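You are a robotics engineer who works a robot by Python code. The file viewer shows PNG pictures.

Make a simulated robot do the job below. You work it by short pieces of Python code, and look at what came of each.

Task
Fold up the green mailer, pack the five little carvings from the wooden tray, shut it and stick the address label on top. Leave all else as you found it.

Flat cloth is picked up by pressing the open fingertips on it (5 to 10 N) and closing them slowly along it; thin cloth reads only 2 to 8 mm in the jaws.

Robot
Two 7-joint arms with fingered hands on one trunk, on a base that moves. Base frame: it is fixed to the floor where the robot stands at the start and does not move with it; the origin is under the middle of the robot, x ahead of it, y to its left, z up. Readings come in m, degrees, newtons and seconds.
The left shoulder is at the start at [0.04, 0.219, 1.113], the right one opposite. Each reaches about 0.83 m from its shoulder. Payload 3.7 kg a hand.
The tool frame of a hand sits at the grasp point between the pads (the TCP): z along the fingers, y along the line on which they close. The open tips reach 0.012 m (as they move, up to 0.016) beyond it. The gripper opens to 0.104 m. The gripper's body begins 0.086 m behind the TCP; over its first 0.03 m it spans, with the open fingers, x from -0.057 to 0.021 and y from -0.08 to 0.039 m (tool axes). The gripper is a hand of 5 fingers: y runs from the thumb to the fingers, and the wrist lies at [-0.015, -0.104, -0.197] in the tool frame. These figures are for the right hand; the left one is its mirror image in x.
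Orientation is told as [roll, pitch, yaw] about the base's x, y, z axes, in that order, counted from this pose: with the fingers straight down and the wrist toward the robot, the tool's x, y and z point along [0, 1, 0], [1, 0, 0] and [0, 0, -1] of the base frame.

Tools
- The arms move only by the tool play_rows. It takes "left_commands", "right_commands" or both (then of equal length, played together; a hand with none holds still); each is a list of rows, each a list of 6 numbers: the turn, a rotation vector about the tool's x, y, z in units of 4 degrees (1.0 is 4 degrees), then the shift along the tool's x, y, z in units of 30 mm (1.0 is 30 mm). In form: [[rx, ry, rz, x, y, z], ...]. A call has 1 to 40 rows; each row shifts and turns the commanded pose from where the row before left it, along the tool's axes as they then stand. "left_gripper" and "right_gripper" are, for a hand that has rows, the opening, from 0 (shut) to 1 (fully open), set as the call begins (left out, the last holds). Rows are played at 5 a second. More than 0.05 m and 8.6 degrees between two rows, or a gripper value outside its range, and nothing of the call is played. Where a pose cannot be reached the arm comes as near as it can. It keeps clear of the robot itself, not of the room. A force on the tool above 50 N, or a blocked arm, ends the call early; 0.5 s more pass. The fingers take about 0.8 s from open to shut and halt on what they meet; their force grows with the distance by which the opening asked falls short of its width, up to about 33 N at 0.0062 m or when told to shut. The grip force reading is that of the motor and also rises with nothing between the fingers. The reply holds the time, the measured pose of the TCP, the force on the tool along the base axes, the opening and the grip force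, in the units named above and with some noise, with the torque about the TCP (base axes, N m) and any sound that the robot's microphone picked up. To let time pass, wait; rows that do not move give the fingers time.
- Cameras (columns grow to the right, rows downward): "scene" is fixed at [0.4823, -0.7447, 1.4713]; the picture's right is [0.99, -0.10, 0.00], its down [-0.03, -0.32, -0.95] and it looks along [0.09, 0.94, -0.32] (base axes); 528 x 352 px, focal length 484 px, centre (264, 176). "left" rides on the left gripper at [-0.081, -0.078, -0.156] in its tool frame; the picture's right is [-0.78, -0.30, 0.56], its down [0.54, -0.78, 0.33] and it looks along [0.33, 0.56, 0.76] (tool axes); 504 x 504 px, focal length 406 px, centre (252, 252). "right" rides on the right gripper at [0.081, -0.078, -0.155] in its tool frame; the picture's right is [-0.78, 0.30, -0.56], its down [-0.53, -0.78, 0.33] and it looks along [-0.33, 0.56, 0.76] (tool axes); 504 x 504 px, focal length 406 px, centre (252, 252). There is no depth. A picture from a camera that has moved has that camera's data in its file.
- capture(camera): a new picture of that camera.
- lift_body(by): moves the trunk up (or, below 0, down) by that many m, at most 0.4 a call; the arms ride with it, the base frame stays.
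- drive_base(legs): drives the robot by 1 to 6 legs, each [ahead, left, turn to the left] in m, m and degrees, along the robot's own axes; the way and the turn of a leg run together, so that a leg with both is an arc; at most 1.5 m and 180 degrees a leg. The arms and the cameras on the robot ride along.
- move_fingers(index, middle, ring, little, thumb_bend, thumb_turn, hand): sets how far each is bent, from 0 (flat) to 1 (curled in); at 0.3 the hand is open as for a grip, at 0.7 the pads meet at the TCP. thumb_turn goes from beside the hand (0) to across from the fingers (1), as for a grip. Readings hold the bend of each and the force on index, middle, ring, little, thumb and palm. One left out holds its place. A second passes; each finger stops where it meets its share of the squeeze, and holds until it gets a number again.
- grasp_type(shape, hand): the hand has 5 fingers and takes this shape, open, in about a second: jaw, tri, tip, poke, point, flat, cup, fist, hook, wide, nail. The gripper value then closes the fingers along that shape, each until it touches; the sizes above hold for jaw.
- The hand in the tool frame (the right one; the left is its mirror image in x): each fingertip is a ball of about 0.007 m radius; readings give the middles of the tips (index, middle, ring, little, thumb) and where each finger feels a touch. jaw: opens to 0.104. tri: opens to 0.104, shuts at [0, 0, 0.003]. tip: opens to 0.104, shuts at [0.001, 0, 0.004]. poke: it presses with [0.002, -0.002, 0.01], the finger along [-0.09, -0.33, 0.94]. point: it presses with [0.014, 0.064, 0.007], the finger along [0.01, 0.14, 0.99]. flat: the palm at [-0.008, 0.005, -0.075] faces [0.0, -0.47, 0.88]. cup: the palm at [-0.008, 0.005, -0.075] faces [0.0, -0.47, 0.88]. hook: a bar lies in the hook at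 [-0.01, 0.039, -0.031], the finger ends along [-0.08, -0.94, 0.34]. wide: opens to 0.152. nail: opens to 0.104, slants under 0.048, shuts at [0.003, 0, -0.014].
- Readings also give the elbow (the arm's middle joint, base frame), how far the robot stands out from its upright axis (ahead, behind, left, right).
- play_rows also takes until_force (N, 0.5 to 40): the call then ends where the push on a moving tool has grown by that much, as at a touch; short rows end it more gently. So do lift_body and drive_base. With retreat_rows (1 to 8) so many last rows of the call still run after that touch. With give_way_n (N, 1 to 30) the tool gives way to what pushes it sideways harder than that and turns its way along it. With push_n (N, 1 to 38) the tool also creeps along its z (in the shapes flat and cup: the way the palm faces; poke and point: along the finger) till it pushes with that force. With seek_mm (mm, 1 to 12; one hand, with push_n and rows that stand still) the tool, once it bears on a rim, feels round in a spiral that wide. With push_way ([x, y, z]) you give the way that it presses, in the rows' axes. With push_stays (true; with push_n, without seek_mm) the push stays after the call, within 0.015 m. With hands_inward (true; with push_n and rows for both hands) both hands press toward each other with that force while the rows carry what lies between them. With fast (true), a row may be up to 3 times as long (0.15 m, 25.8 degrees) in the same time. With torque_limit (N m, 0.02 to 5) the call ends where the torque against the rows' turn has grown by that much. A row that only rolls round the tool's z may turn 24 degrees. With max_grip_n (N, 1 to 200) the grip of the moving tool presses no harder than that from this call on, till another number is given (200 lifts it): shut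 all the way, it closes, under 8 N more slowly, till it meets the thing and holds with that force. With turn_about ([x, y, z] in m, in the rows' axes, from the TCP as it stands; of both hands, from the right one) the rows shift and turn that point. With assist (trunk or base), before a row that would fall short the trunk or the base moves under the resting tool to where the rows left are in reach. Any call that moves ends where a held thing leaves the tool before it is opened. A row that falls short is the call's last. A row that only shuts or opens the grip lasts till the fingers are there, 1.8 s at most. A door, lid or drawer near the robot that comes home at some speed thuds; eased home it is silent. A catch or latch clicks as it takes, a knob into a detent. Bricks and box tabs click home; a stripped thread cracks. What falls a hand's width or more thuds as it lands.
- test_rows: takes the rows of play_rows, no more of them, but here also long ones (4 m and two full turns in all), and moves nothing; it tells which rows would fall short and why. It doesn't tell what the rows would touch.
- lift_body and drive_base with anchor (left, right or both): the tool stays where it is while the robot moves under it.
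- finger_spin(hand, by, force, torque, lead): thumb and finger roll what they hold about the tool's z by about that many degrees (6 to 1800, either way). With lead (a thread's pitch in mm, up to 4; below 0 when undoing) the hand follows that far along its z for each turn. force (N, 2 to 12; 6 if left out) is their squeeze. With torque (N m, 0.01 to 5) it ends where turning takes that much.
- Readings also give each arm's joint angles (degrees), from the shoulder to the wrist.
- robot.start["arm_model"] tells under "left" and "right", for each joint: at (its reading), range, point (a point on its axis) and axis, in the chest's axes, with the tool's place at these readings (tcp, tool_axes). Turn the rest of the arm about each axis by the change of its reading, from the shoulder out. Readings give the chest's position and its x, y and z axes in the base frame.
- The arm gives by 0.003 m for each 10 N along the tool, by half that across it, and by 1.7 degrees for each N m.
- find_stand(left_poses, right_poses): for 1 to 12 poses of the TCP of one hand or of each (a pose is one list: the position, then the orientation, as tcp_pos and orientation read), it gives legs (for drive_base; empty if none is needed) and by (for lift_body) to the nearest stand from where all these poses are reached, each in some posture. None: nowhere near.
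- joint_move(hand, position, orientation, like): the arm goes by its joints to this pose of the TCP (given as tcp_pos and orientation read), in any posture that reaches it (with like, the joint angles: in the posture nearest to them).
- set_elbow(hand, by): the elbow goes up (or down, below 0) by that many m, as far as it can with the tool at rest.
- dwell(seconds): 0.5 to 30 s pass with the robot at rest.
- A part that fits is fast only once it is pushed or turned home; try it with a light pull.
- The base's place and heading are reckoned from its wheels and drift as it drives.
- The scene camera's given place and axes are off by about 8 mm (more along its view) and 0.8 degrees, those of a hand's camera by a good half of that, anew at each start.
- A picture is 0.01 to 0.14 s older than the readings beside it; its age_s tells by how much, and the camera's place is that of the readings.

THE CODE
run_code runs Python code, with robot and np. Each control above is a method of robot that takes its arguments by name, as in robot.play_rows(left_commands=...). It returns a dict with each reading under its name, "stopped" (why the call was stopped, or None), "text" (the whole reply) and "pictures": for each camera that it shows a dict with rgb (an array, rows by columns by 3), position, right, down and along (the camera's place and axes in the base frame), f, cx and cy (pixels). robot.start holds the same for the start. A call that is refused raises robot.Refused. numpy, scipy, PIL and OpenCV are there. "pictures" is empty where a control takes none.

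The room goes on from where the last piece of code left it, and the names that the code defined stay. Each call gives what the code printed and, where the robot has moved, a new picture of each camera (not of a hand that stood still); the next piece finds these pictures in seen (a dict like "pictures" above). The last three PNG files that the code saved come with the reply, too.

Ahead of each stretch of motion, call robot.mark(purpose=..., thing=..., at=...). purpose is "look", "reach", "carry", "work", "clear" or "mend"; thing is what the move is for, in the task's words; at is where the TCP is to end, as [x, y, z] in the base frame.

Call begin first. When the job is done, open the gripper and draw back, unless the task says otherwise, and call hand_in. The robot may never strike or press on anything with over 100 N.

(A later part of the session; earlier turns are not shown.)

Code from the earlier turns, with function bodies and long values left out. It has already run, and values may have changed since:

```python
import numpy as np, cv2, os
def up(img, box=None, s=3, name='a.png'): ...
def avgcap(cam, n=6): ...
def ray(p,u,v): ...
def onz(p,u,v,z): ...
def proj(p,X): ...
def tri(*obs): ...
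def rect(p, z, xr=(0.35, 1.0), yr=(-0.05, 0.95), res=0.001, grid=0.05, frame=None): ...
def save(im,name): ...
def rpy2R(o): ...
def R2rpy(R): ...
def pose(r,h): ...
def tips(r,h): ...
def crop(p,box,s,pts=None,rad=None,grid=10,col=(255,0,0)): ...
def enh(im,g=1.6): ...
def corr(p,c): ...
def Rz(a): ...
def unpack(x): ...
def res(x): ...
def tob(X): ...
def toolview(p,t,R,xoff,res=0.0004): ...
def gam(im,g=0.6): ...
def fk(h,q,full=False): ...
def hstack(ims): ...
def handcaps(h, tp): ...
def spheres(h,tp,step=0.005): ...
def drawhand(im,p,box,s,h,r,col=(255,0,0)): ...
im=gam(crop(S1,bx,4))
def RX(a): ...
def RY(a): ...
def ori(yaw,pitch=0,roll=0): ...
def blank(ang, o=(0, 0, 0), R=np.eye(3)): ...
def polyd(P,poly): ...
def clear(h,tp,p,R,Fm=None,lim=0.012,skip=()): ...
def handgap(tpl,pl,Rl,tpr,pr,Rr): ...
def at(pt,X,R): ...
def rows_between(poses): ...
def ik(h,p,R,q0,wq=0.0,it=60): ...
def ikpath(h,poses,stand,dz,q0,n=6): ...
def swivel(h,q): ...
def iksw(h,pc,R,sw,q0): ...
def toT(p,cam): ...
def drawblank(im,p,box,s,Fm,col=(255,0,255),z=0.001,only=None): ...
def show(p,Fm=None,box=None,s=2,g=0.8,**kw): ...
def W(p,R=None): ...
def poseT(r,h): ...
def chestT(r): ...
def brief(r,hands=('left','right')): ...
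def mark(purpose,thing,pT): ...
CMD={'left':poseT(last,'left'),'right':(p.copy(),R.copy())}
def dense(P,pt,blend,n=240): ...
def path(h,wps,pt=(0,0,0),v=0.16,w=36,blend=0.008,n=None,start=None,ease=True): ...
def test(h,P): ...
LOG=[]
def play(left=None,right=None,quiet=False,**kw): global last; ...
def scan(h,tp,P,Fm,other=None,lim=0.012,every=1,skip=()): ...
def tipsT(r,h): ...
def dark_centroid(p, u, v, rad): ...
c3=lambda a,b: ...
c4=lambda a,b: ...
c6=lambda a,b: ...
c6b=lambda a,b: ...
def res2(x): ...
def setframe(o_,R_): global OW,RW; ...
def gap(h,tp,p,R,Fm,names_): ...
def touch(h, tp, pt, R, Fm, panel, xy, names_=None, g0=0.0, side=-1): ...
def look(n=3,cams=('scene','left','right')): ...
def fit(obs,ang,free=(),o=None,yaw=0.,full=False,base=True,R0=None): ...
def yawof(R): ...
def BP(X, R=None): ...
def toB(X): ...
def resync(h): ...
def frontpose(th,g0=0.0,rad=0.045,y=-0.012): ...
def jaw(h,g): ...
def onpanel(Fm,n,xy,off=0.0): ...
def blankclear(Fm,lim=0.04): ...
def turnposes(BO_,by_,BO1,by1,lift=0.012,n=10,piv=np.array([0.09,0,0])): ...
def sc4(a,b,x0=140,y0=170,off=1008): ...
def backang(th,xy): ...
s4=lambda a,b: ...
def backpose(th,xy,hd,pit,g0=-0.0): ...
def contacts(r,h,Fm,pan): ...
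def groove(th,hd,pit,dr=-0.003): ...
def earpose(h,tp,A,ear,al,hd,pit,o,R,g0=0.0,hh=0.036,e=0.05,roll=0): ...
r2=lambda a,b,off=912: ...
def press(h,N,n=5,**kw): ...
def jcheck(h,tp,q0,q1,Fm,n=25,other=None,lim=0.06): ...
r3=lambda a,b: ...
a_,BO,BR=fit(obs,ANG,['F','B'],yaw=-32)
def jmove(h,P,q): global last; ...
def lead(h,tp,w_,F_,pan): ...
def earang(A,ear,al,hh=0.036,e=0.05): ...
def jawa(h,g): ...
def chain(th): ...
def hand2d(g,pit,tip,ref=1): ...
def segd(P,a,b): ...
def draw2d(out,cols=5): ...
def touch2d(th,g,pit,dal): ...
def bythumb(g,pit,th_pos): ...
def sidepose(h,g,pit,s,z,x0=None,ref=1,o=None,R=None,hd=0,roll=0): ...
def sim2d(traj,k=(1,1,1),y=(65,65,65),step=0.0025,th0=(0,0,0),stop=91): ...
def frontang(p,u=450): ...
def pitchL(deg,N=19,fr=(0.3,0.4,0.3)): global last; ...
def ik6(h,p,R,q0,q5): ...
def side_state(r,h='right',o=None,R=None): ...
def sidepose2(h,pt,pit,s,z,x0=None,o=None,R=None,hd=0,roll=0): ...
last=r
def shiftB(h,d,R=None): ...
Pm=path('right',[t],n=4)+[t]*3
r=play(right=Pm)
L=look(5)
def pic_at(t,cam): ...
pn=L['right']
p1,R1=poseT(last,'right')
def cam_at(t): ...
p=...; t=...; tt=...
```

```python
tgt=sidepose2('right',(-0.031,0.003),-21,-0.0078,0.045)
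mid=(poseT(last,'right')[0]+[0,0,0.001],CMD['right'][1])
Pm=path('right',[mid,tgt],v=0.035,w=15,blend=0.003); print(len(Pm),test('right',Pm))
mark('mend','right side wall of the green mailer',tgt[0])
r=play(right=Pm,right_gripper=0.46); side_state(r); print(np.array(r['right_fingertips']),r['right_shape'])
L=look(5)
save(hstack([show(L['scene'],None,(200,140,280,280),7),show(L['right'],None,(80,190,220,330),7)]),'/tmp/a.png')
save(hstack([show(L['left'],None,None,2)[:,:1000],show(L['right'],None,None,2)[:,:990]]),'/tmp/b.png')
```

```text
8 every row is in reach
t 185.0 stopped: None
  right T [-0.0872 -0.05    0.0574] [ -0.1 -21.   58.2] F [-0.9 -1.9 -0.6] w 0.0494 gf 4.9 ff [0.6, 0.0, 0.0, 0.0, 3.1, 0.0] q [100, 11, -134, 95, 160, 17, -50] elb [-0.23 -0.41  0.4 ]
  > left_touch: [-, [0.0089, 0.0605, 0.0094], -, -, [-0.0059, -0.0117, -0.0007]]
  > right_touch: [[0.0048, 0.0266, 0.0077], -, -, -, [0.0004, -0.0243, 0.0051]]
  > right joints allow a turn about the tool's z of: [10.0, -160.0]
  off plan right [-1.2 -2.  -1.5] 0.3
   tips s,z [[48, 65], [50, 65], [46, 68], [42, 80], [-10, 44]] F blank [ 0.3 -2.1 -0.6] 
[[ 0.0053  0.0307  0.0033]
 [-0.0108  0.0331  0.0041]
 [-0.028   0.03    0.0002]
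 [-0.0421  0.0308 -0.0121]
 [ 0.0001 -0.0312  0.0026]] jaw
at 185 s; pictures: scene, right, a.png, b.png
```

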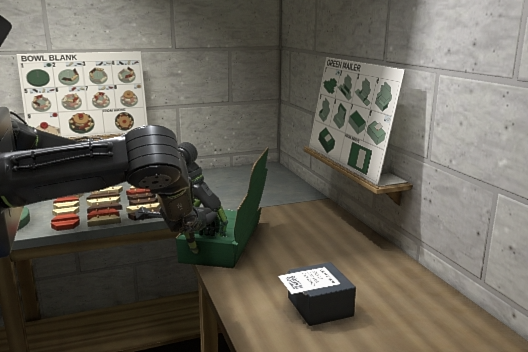

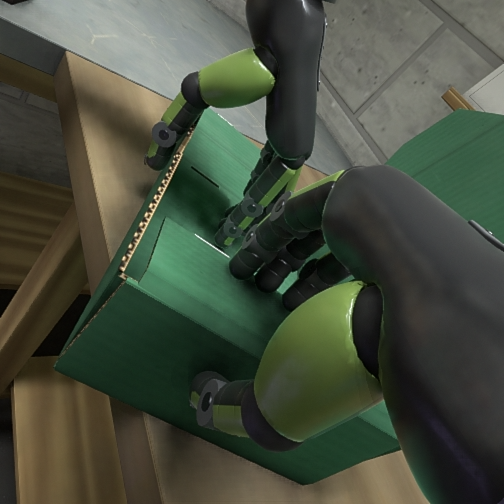

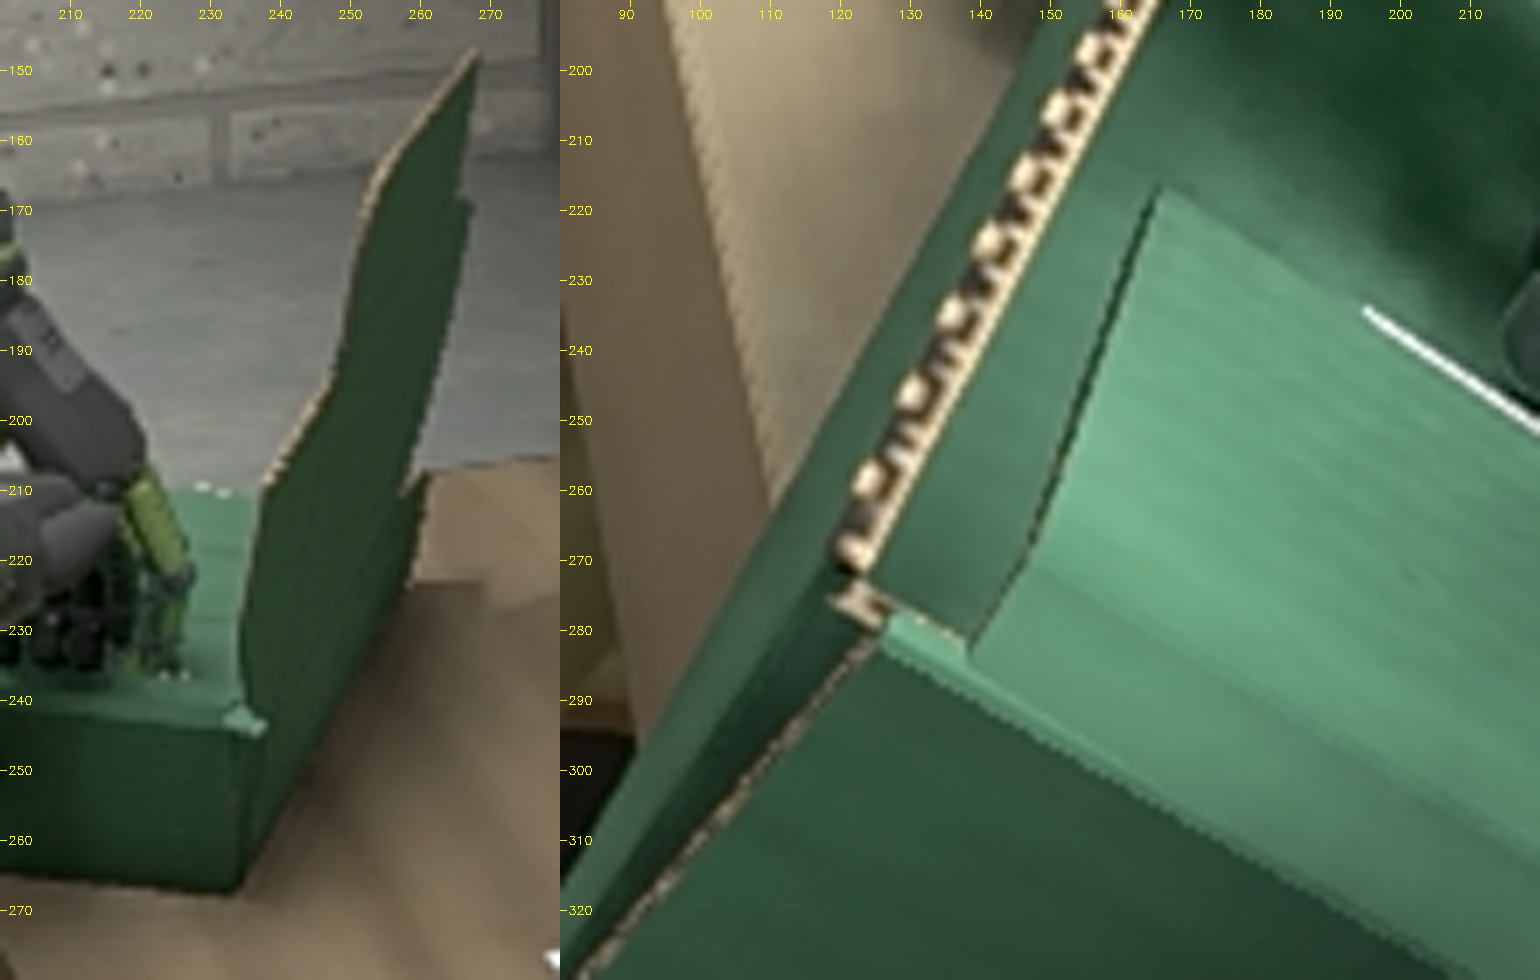

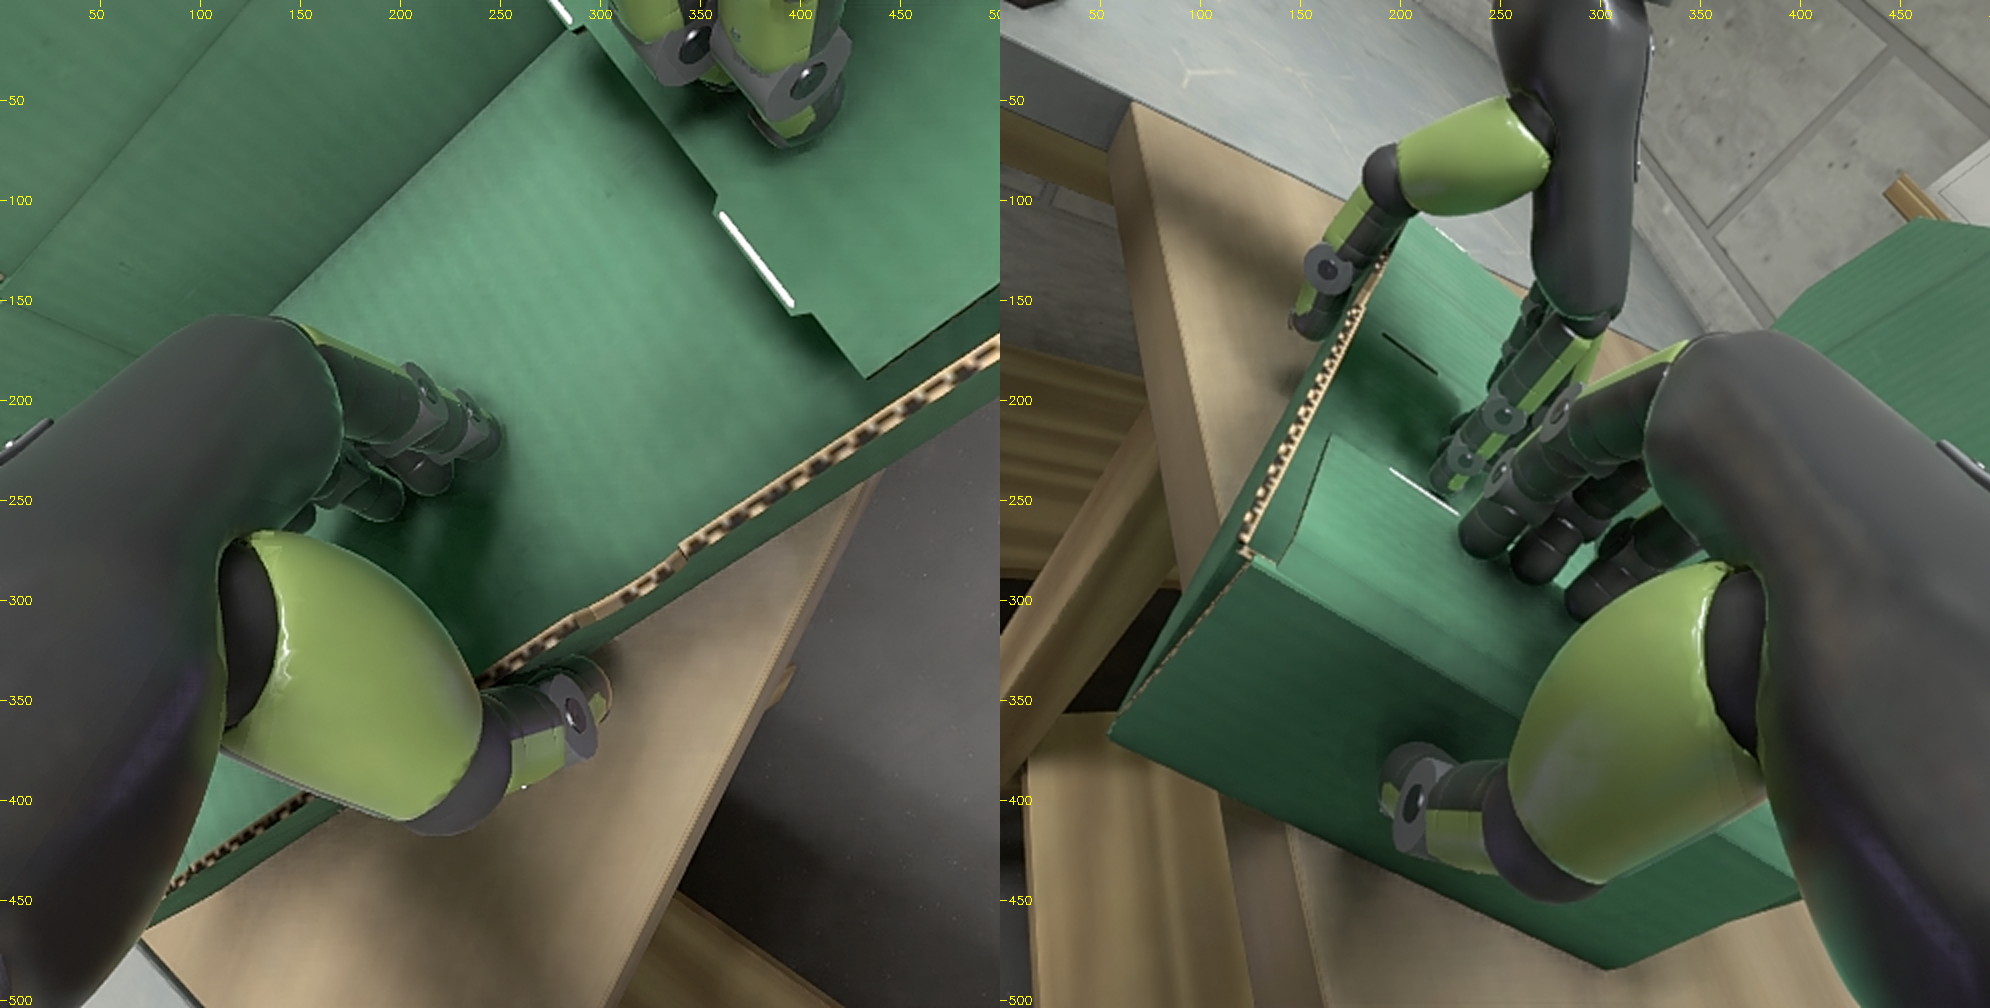

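```python
L=look(8)
save(hstack([show(L['right'],None,(110,200,230,300),8),show(L['left'],None,(340,80,460,200),8)]),'/tmp/a.png')
save(hstack([show(L['right'],None,(112,258,162,298),20),show(L['scene'],None,(222,230,246,254),36,g=0.7)]),'/tmp/b.png')
pl=L['left']
def tri2(uvl,uvr,t):
    pr=L['right'] if t is None else cam_at2(t); X,res=tri((pl,*uvl),(pr,*uvr)); return (toB(X)+[0,0.117,0]).round(4),np.round(np.array(res)*1000,1)
pn=L['right']; p1,R1=poseT(last,'right'); cam_at2=lambda t:cam_at(t)[0]
print('now',tri2((433,189),(165.5,217),None))
print('171.5',tri2((436,124),(179.5,195),171.5))
print('169.4',tri2((403,194.5),(174,191),169.4))
print('175.3 tab',tri2((411.5,156),(187,243),175.3))
print('now tab',tri2((396,152.5),(195,234),None))
```

```text
now (array([-0.069 ,  0.0681,  0.0524]), array([1.6, 1.6]))
171.5 (array([-0.0695,  0.0648,  0.1062]), array([0.9, 0.9]))
169.4 (array([-0.0693,  0.0772,  0.0687]), array([1.9, 1.9]))
175.3 tab (array([-0.0505,  0.0661,  0.0415]), array([0.5, 0.5]))
now tab (array([-0.051 ,  0.0703,  0.0526]), array([1.6, 1.6]))
at 185 s; pictures: a.png, b.png
```

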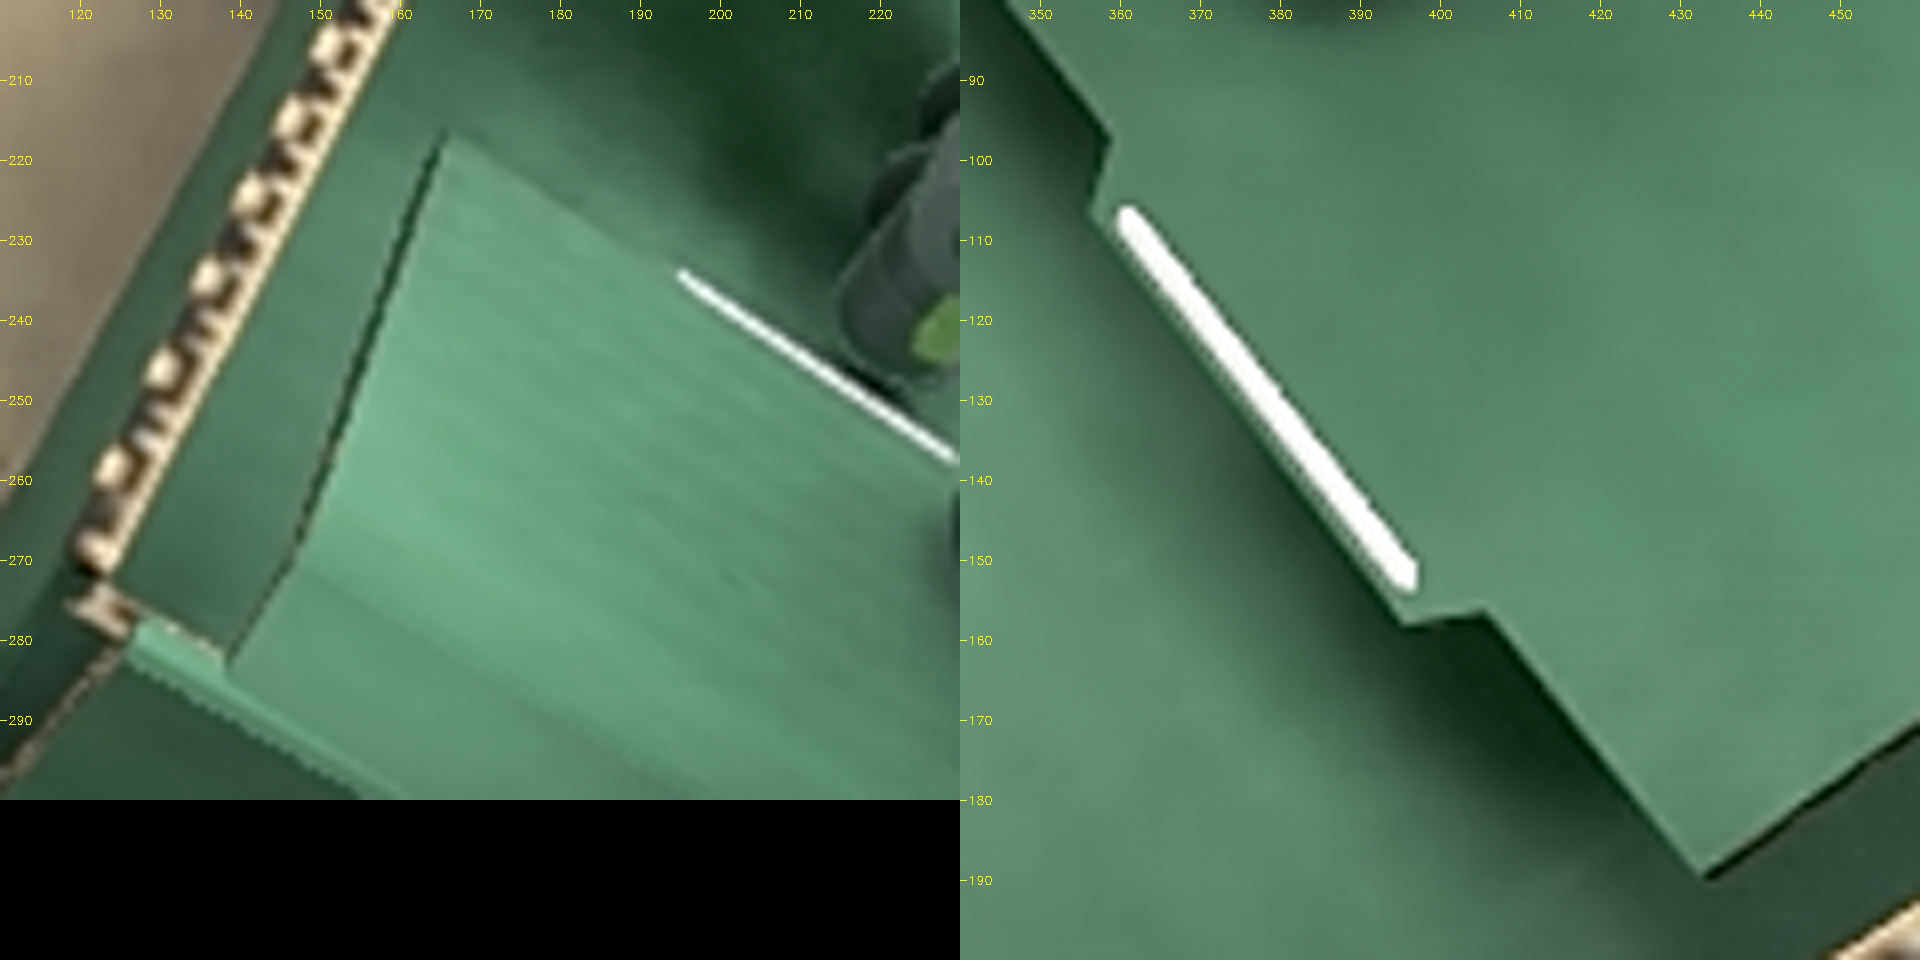

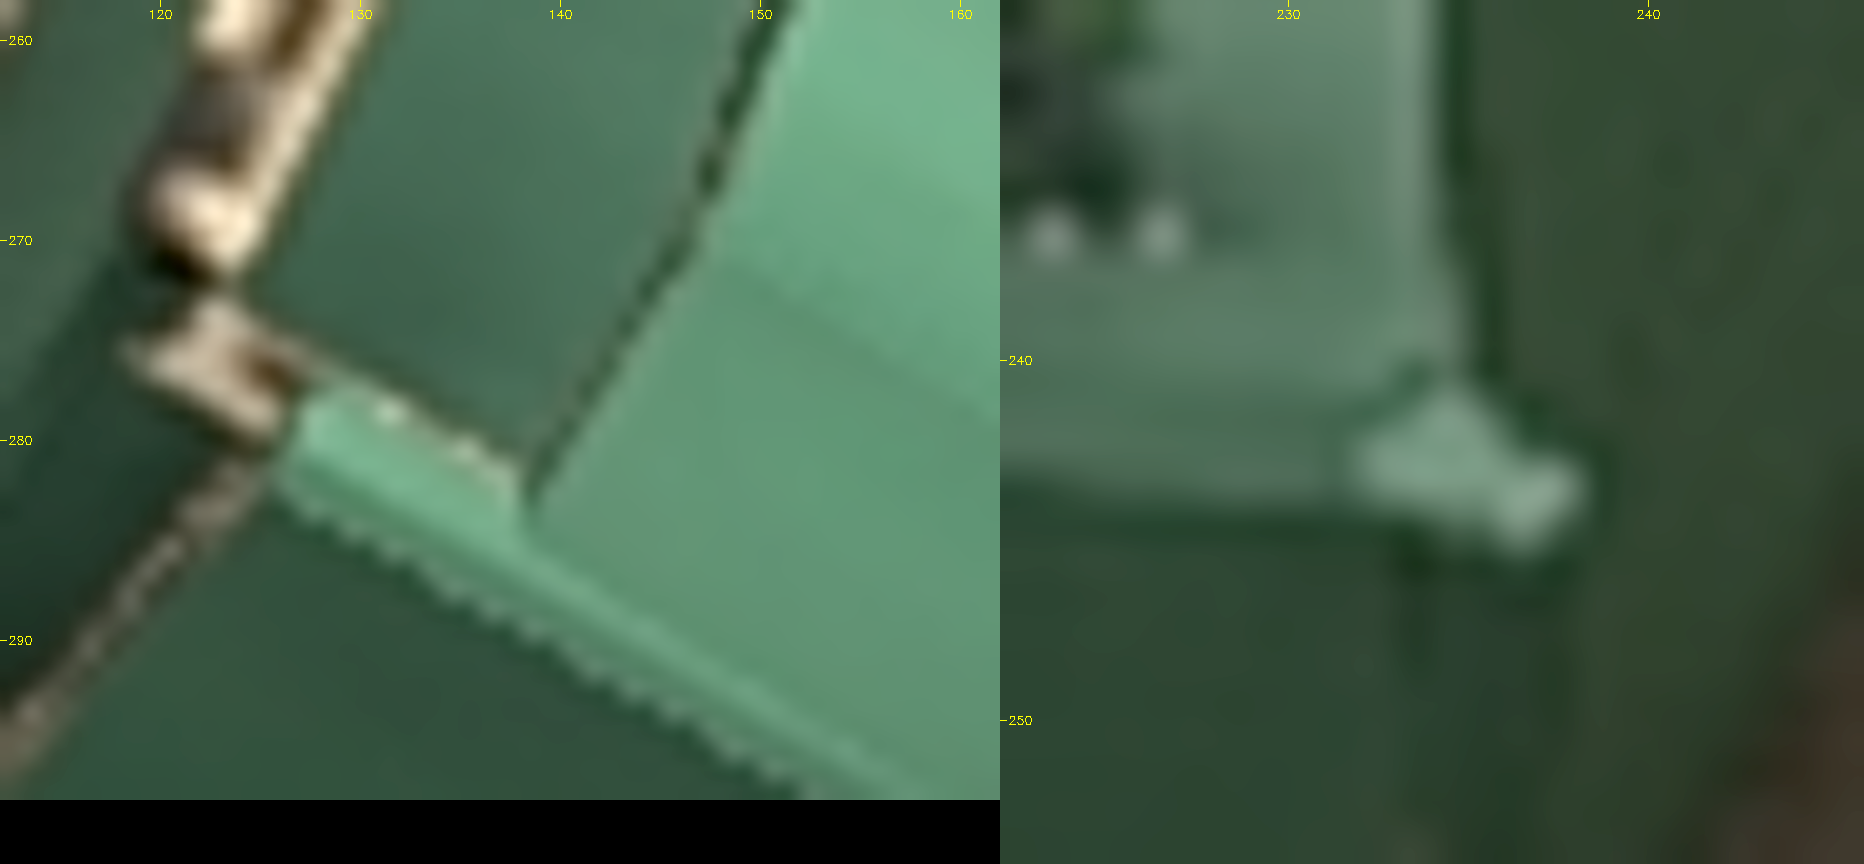

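```python
w=[sidepose2('right',(-0.031,0.003),-20,-0.0068,0.043),sidepose2('right',(-0.031,0.003),-18,-0.0064,0.029)]
Pm=path('right',w,v=0.025,w=15,blend=0.003); print(len(Pm),test('right',Pm))
mark('work','right side wall of the green mailer',w[-1][0])
r=play(right=Pm); side_state(r); print(np.array(r['right_fingertips']),r['right_shape'])
L=look(6)
save(hstack([show(L['scene'],None,(200,140,280,280),7),show(L['right'],None,(90,180,230,320),7)]),'/tmp/a.png')
save(hstack([show(L['left'],None,None,2)[:,:1000],show(L['right'],None,None,2)[:,:990]]),'/tmp/b.png')
```

```text
7 every row is in reach
t 186.7 stopped: None
  right T [-0.0844 -0.0482  0.0434] [  0.  -17.7  58.2] F [-3.4 -4.8  4.7] w 0.0472 gf 2.1 ff [1.0, 0.0, 0.8, 0.0, 6.5, 0.0] q [100, 8, -136, 91, 162, 15, -49] elb [-0.23 -0.39  0.4 ]
  > left_touch: [-, [0.0098, 0.0609, 0.01], -, -, [-0.0068, -0.0116, -0.0015]]
  > right_touch: [[0.0055, 0.0257, 0.0075], -, [-0.0275, 0.0227, 0.0038], -, [-0.0002, -0.0251, 0.0041]]
  > right joints allow a turn about the tool's z of: [10.0, -120.0]
  off plan right [ 0.6 -1.9  2. ] 0.4
   tips s,z [[51, 48], [52, 50], [47, 52], [46, 64], [-8, 31]] F blank [-0.3 -5.9  4.7] 
[[ 0.0058  0.03    0.0045]
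 [-0.0109  0.0313  0.0032]
 [-0.0279  0.0272 -0.0003]
 [-0.0432  0.0301 -0.0117]
 [ 0.0001 -0.0312  0.0026]] jaw
at 187 s; pictures: scene, right, a.png, b.png
```

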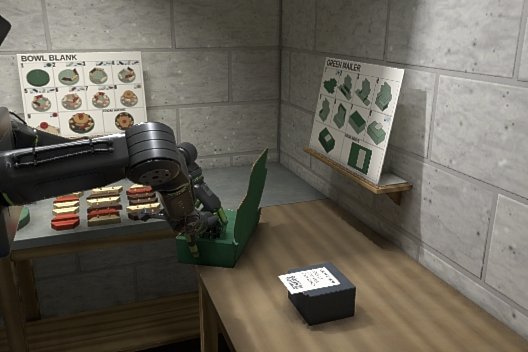

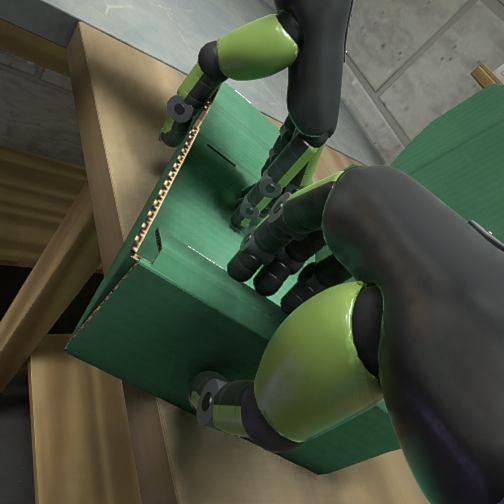

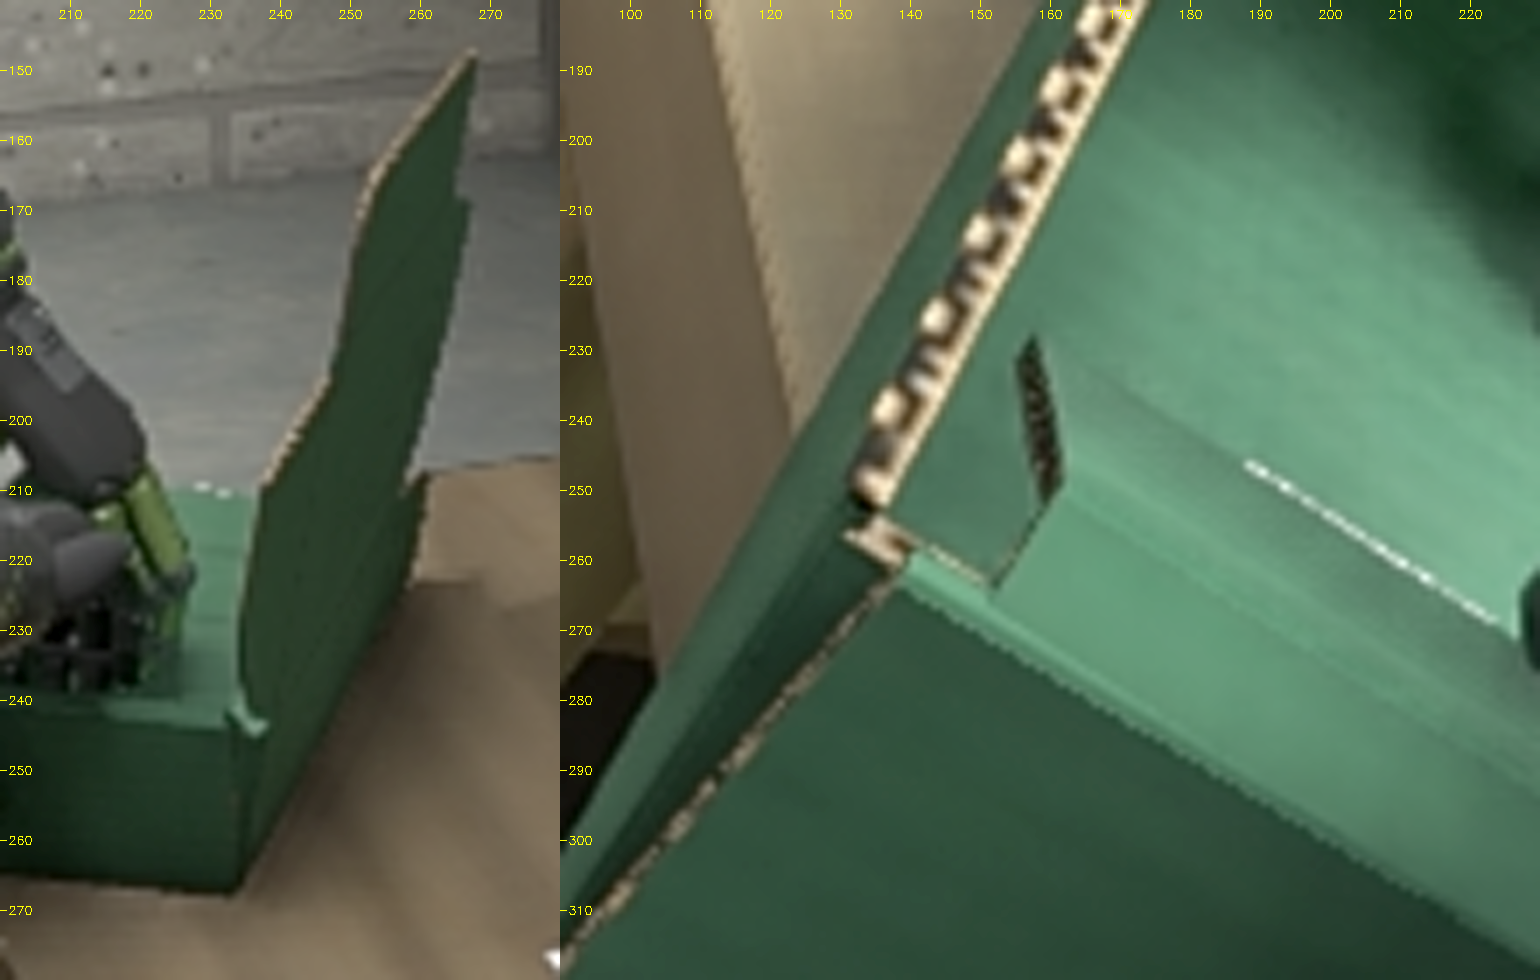

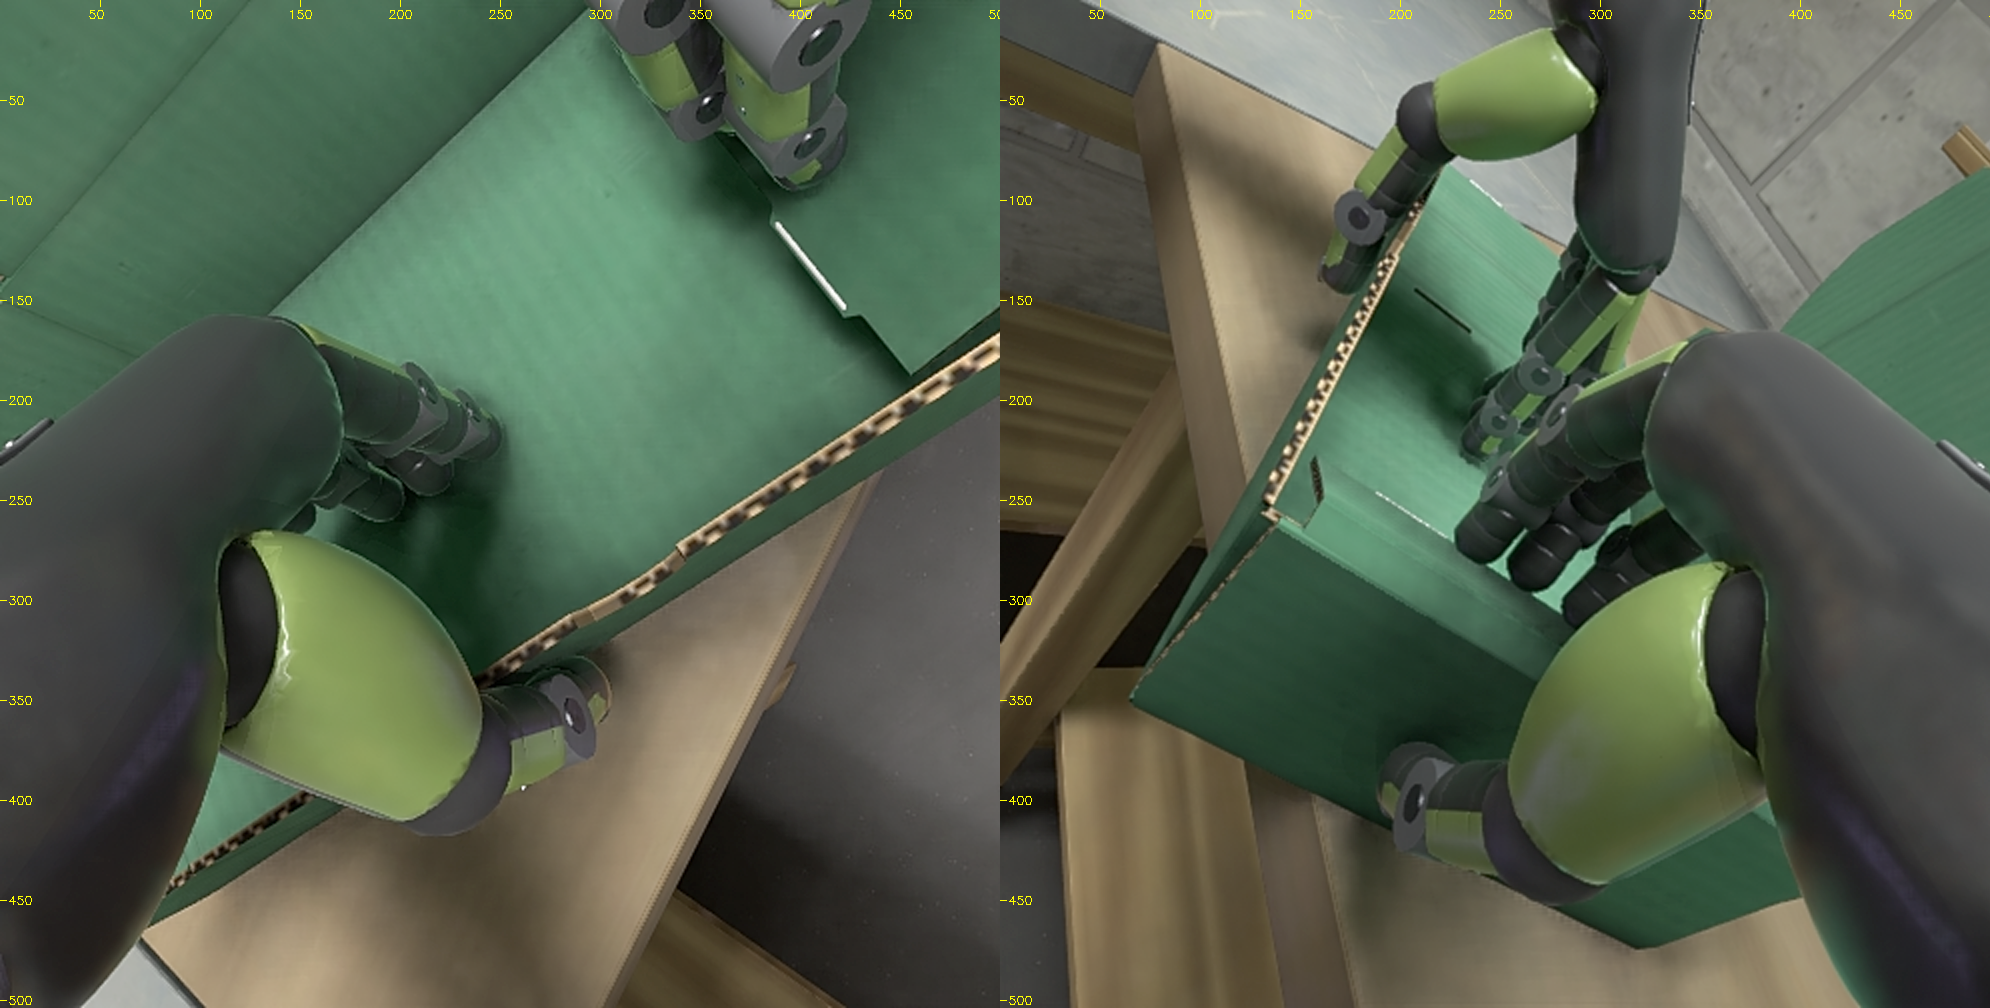

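```python
r=robot.move_fingers(index=0.66,middle=0.66,ring=0.66,little=0.5,hand='right'); last=r; brief(r,('right',)); side_state(r); print(np.array(r['right_fingertips']),r['right_bend'])
L=look(6)
save(hstack([show(L['scene'],None,(200,140,280,280),7),show(L['right'],None,(90,180,230,320),7)]),'/tmp/a.png')
save(hstack([show(L['left'],None,None,2)[:,:1000],show(L['right'],None,None,2)[:,:990]]),'/tmp/b.png')
```

```text
t 187.6 stopped: None
  right T [-0.0836 -0.0466  0.0448] [ -0.  -18.   58.3] F [-2.1 -1.7  6.4] w 0.039 gf 6.3 ff [0.1, 5.3, 0.3, 0.1, 6.6, 0.0] q [100, 8, -136, 91, 162, 15, -49] elb [-0.23 -0.39  0.4 ]
  > left_mean force: [0.84, -0.87, 19.43]
  > left_touch: [-, [0.0084, 0.0608, 0.0102], -, -, [-0.0058, -0.0105, -0.0011]]
  > right_mean force: [-1.41, -2.66, 5.13]
  > right_touch: [-, [-0.0113, 0.0153, 0.0105], -, -, [0.0003, -0.0286, 0.0054]]
   tips s,z [[43, 46], [43, 43], [40, 49], [53, 68], [-8, 32]] F blank [-0.8 -2.6  6.4] 
[[ 0.007   0.02    0.0048]
 [-0.0117  0.0189  0.0076]
 [-0.0279  0.0174  0.0014]
 [-0.0426  0.0358 -0.0123]
 [ 0.0003 -0.0328  0.0025]] [0.59, 0.58, 0.62, 0.5, 0.51, 1.0]
at 188 s; pictures: scene, right, a.png, b.png
```

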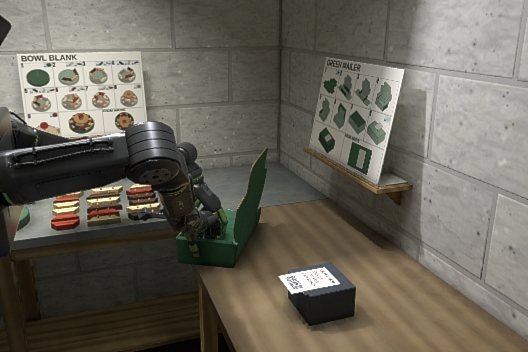

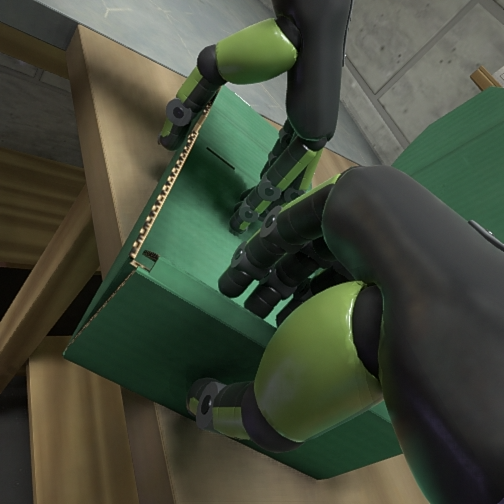

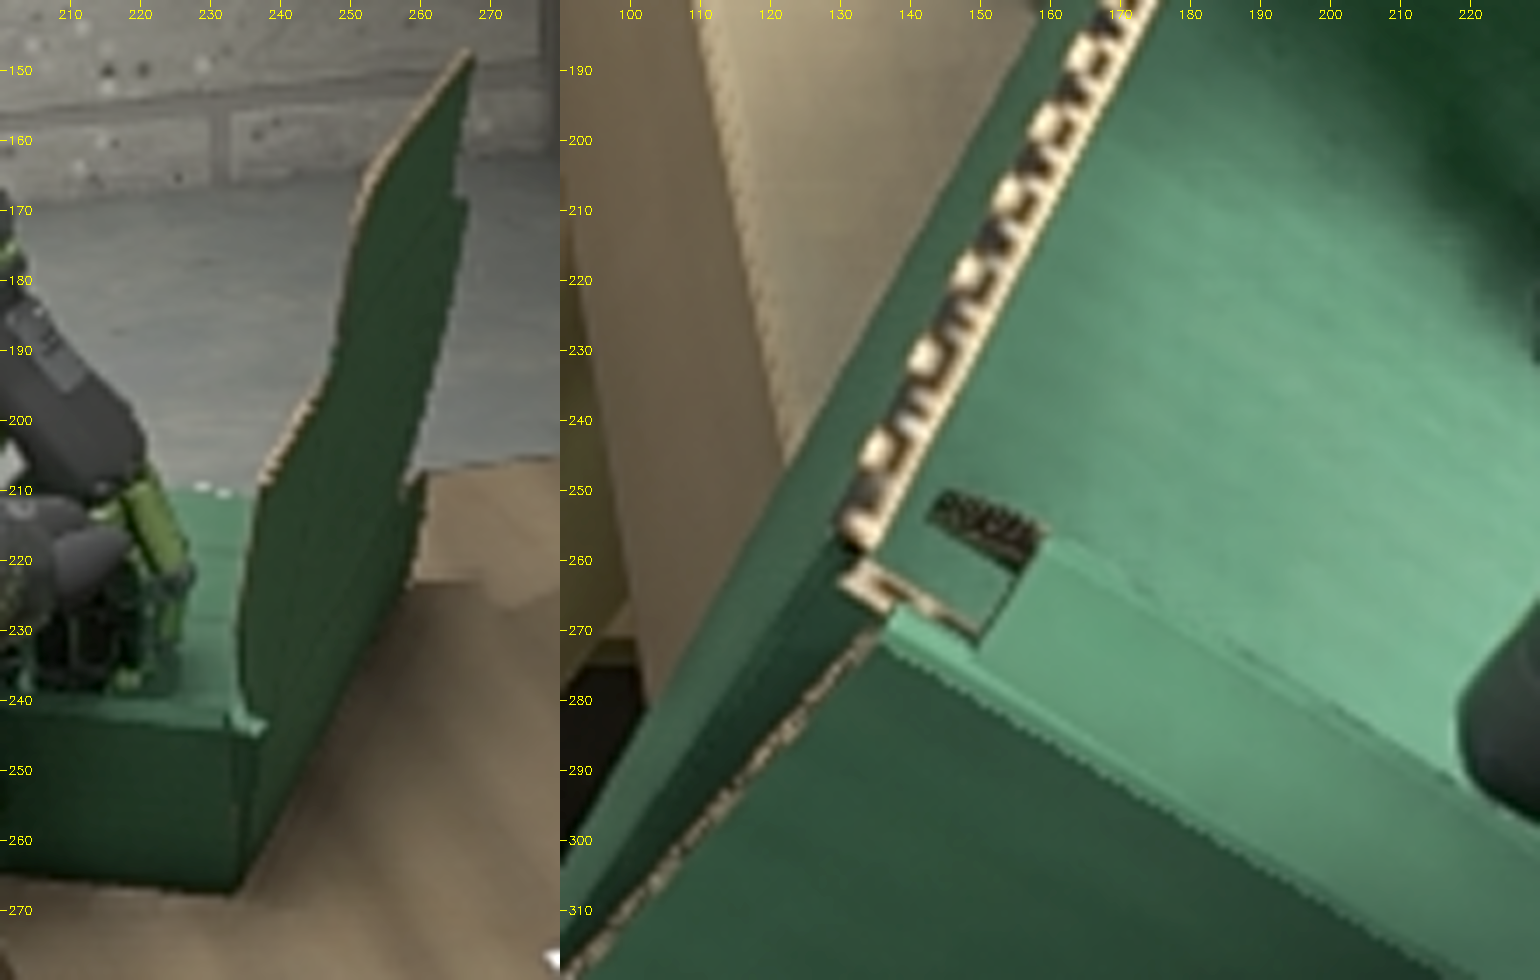

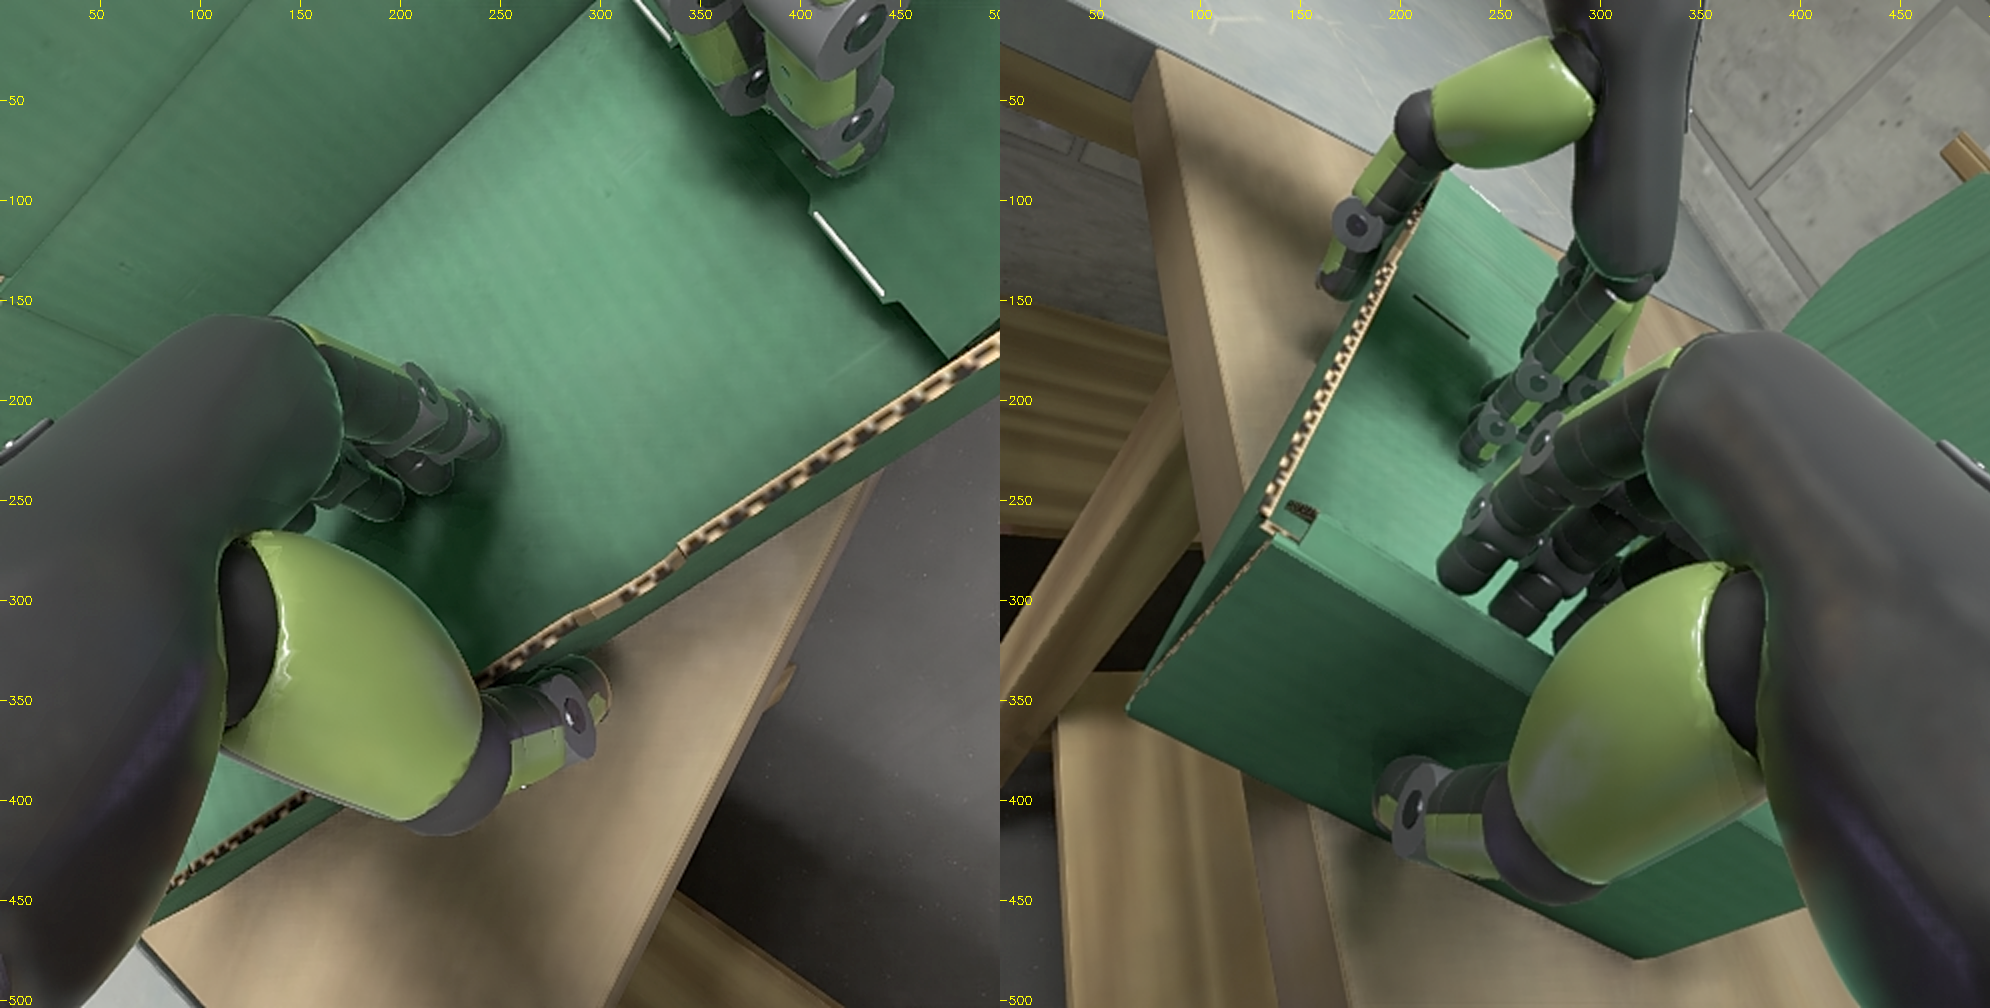

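```python
fg=(0.030,0.004)
w=[sidepose2('right',fg,-19,0.047,0.059),sidepose2('right',fg,-24,0.028,0.072),sidepose2('right',fg,-28,0.0115,0.079)]
Pm=path('right',w,pt=(0,0.03,0.004),v=0.04,w=15,blend=0.003); print(len(Pm),test('right',Pm))
mark('work','right side wall of the green mailer',w[-1][0])
r=play(right=Pm,right_gripper=0.47); side_state(r); print(np.array(r['right_fingertips']),r['right_shape'])
def lidtip(p):
    im=p['rgb'].astype(float); best=None
    sub=im[135:175,235:300]; m=(sub[...,1]-sub[...,2]>7)&(sub.sum(-1)<250)&(sub[...,1]-sub[...,0]>4)
    ys,xs=np.where(m); k=ys<ys.min()+6; return np.round([xs[k].mean()+235.5,ys[k].mean()+135.5],1)
L=look(6); print(lidtip(L['scene']))
save(hstack([show(L['scene'],None,(200,140,280,280),7),show(L['right'],None,(90,200,230,340),7)]),'/tmp/a.png')
save(hstack([show(L['left'],None,None,2)[:,:1000],show(L['right'],None,None,2)[:,:990]]),'/tmp/b.png')
```

```text
10 every row is in reach
t 190.6 stopped: None
  right T [-0.1061 -0.0795  0.0687] [  0.1 -27.7  57.6] F [ 0.8 -0.4  2. ] w 0.0484 gf 0.0 ff [0.0, 1.8, 0.1, 0.0, 0.0, 0.0] q [97, 22, -132, 104, 147, 24, -48] elb [-0.25 -0.46  0.38]
  > left_touch: [-, [0.0087, 0.0607, 0.0103], -, -, [-0.0061, -0.0127, -0.0007]]
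  > right_touch: [-, [-0.0126, 0.0309, 0.0121], -, -, -]
  > right joints allow a turn about the tool's z of: [20.0, -190.0]
  off plan right [-0.5 -0.2  0.3] 0.4
   tips s,z [[12, 80], [12, 79], [12, 84], [7, 95], [-45, 51]] F blank [0.9 0.1 2. ] 
[[ 0.0063  0.0309  0.0034]
 [-0.0107  0.031   0.0048]
 [-0.0274  0.033   0.0002]
 [-0.0426  0.0339 -0.0121]
 [ 0.0003 -0.0328  0.0025]] jaw
[264.8 154.5]
at 191 s; pictures: scene, right, a.png, b.png
```

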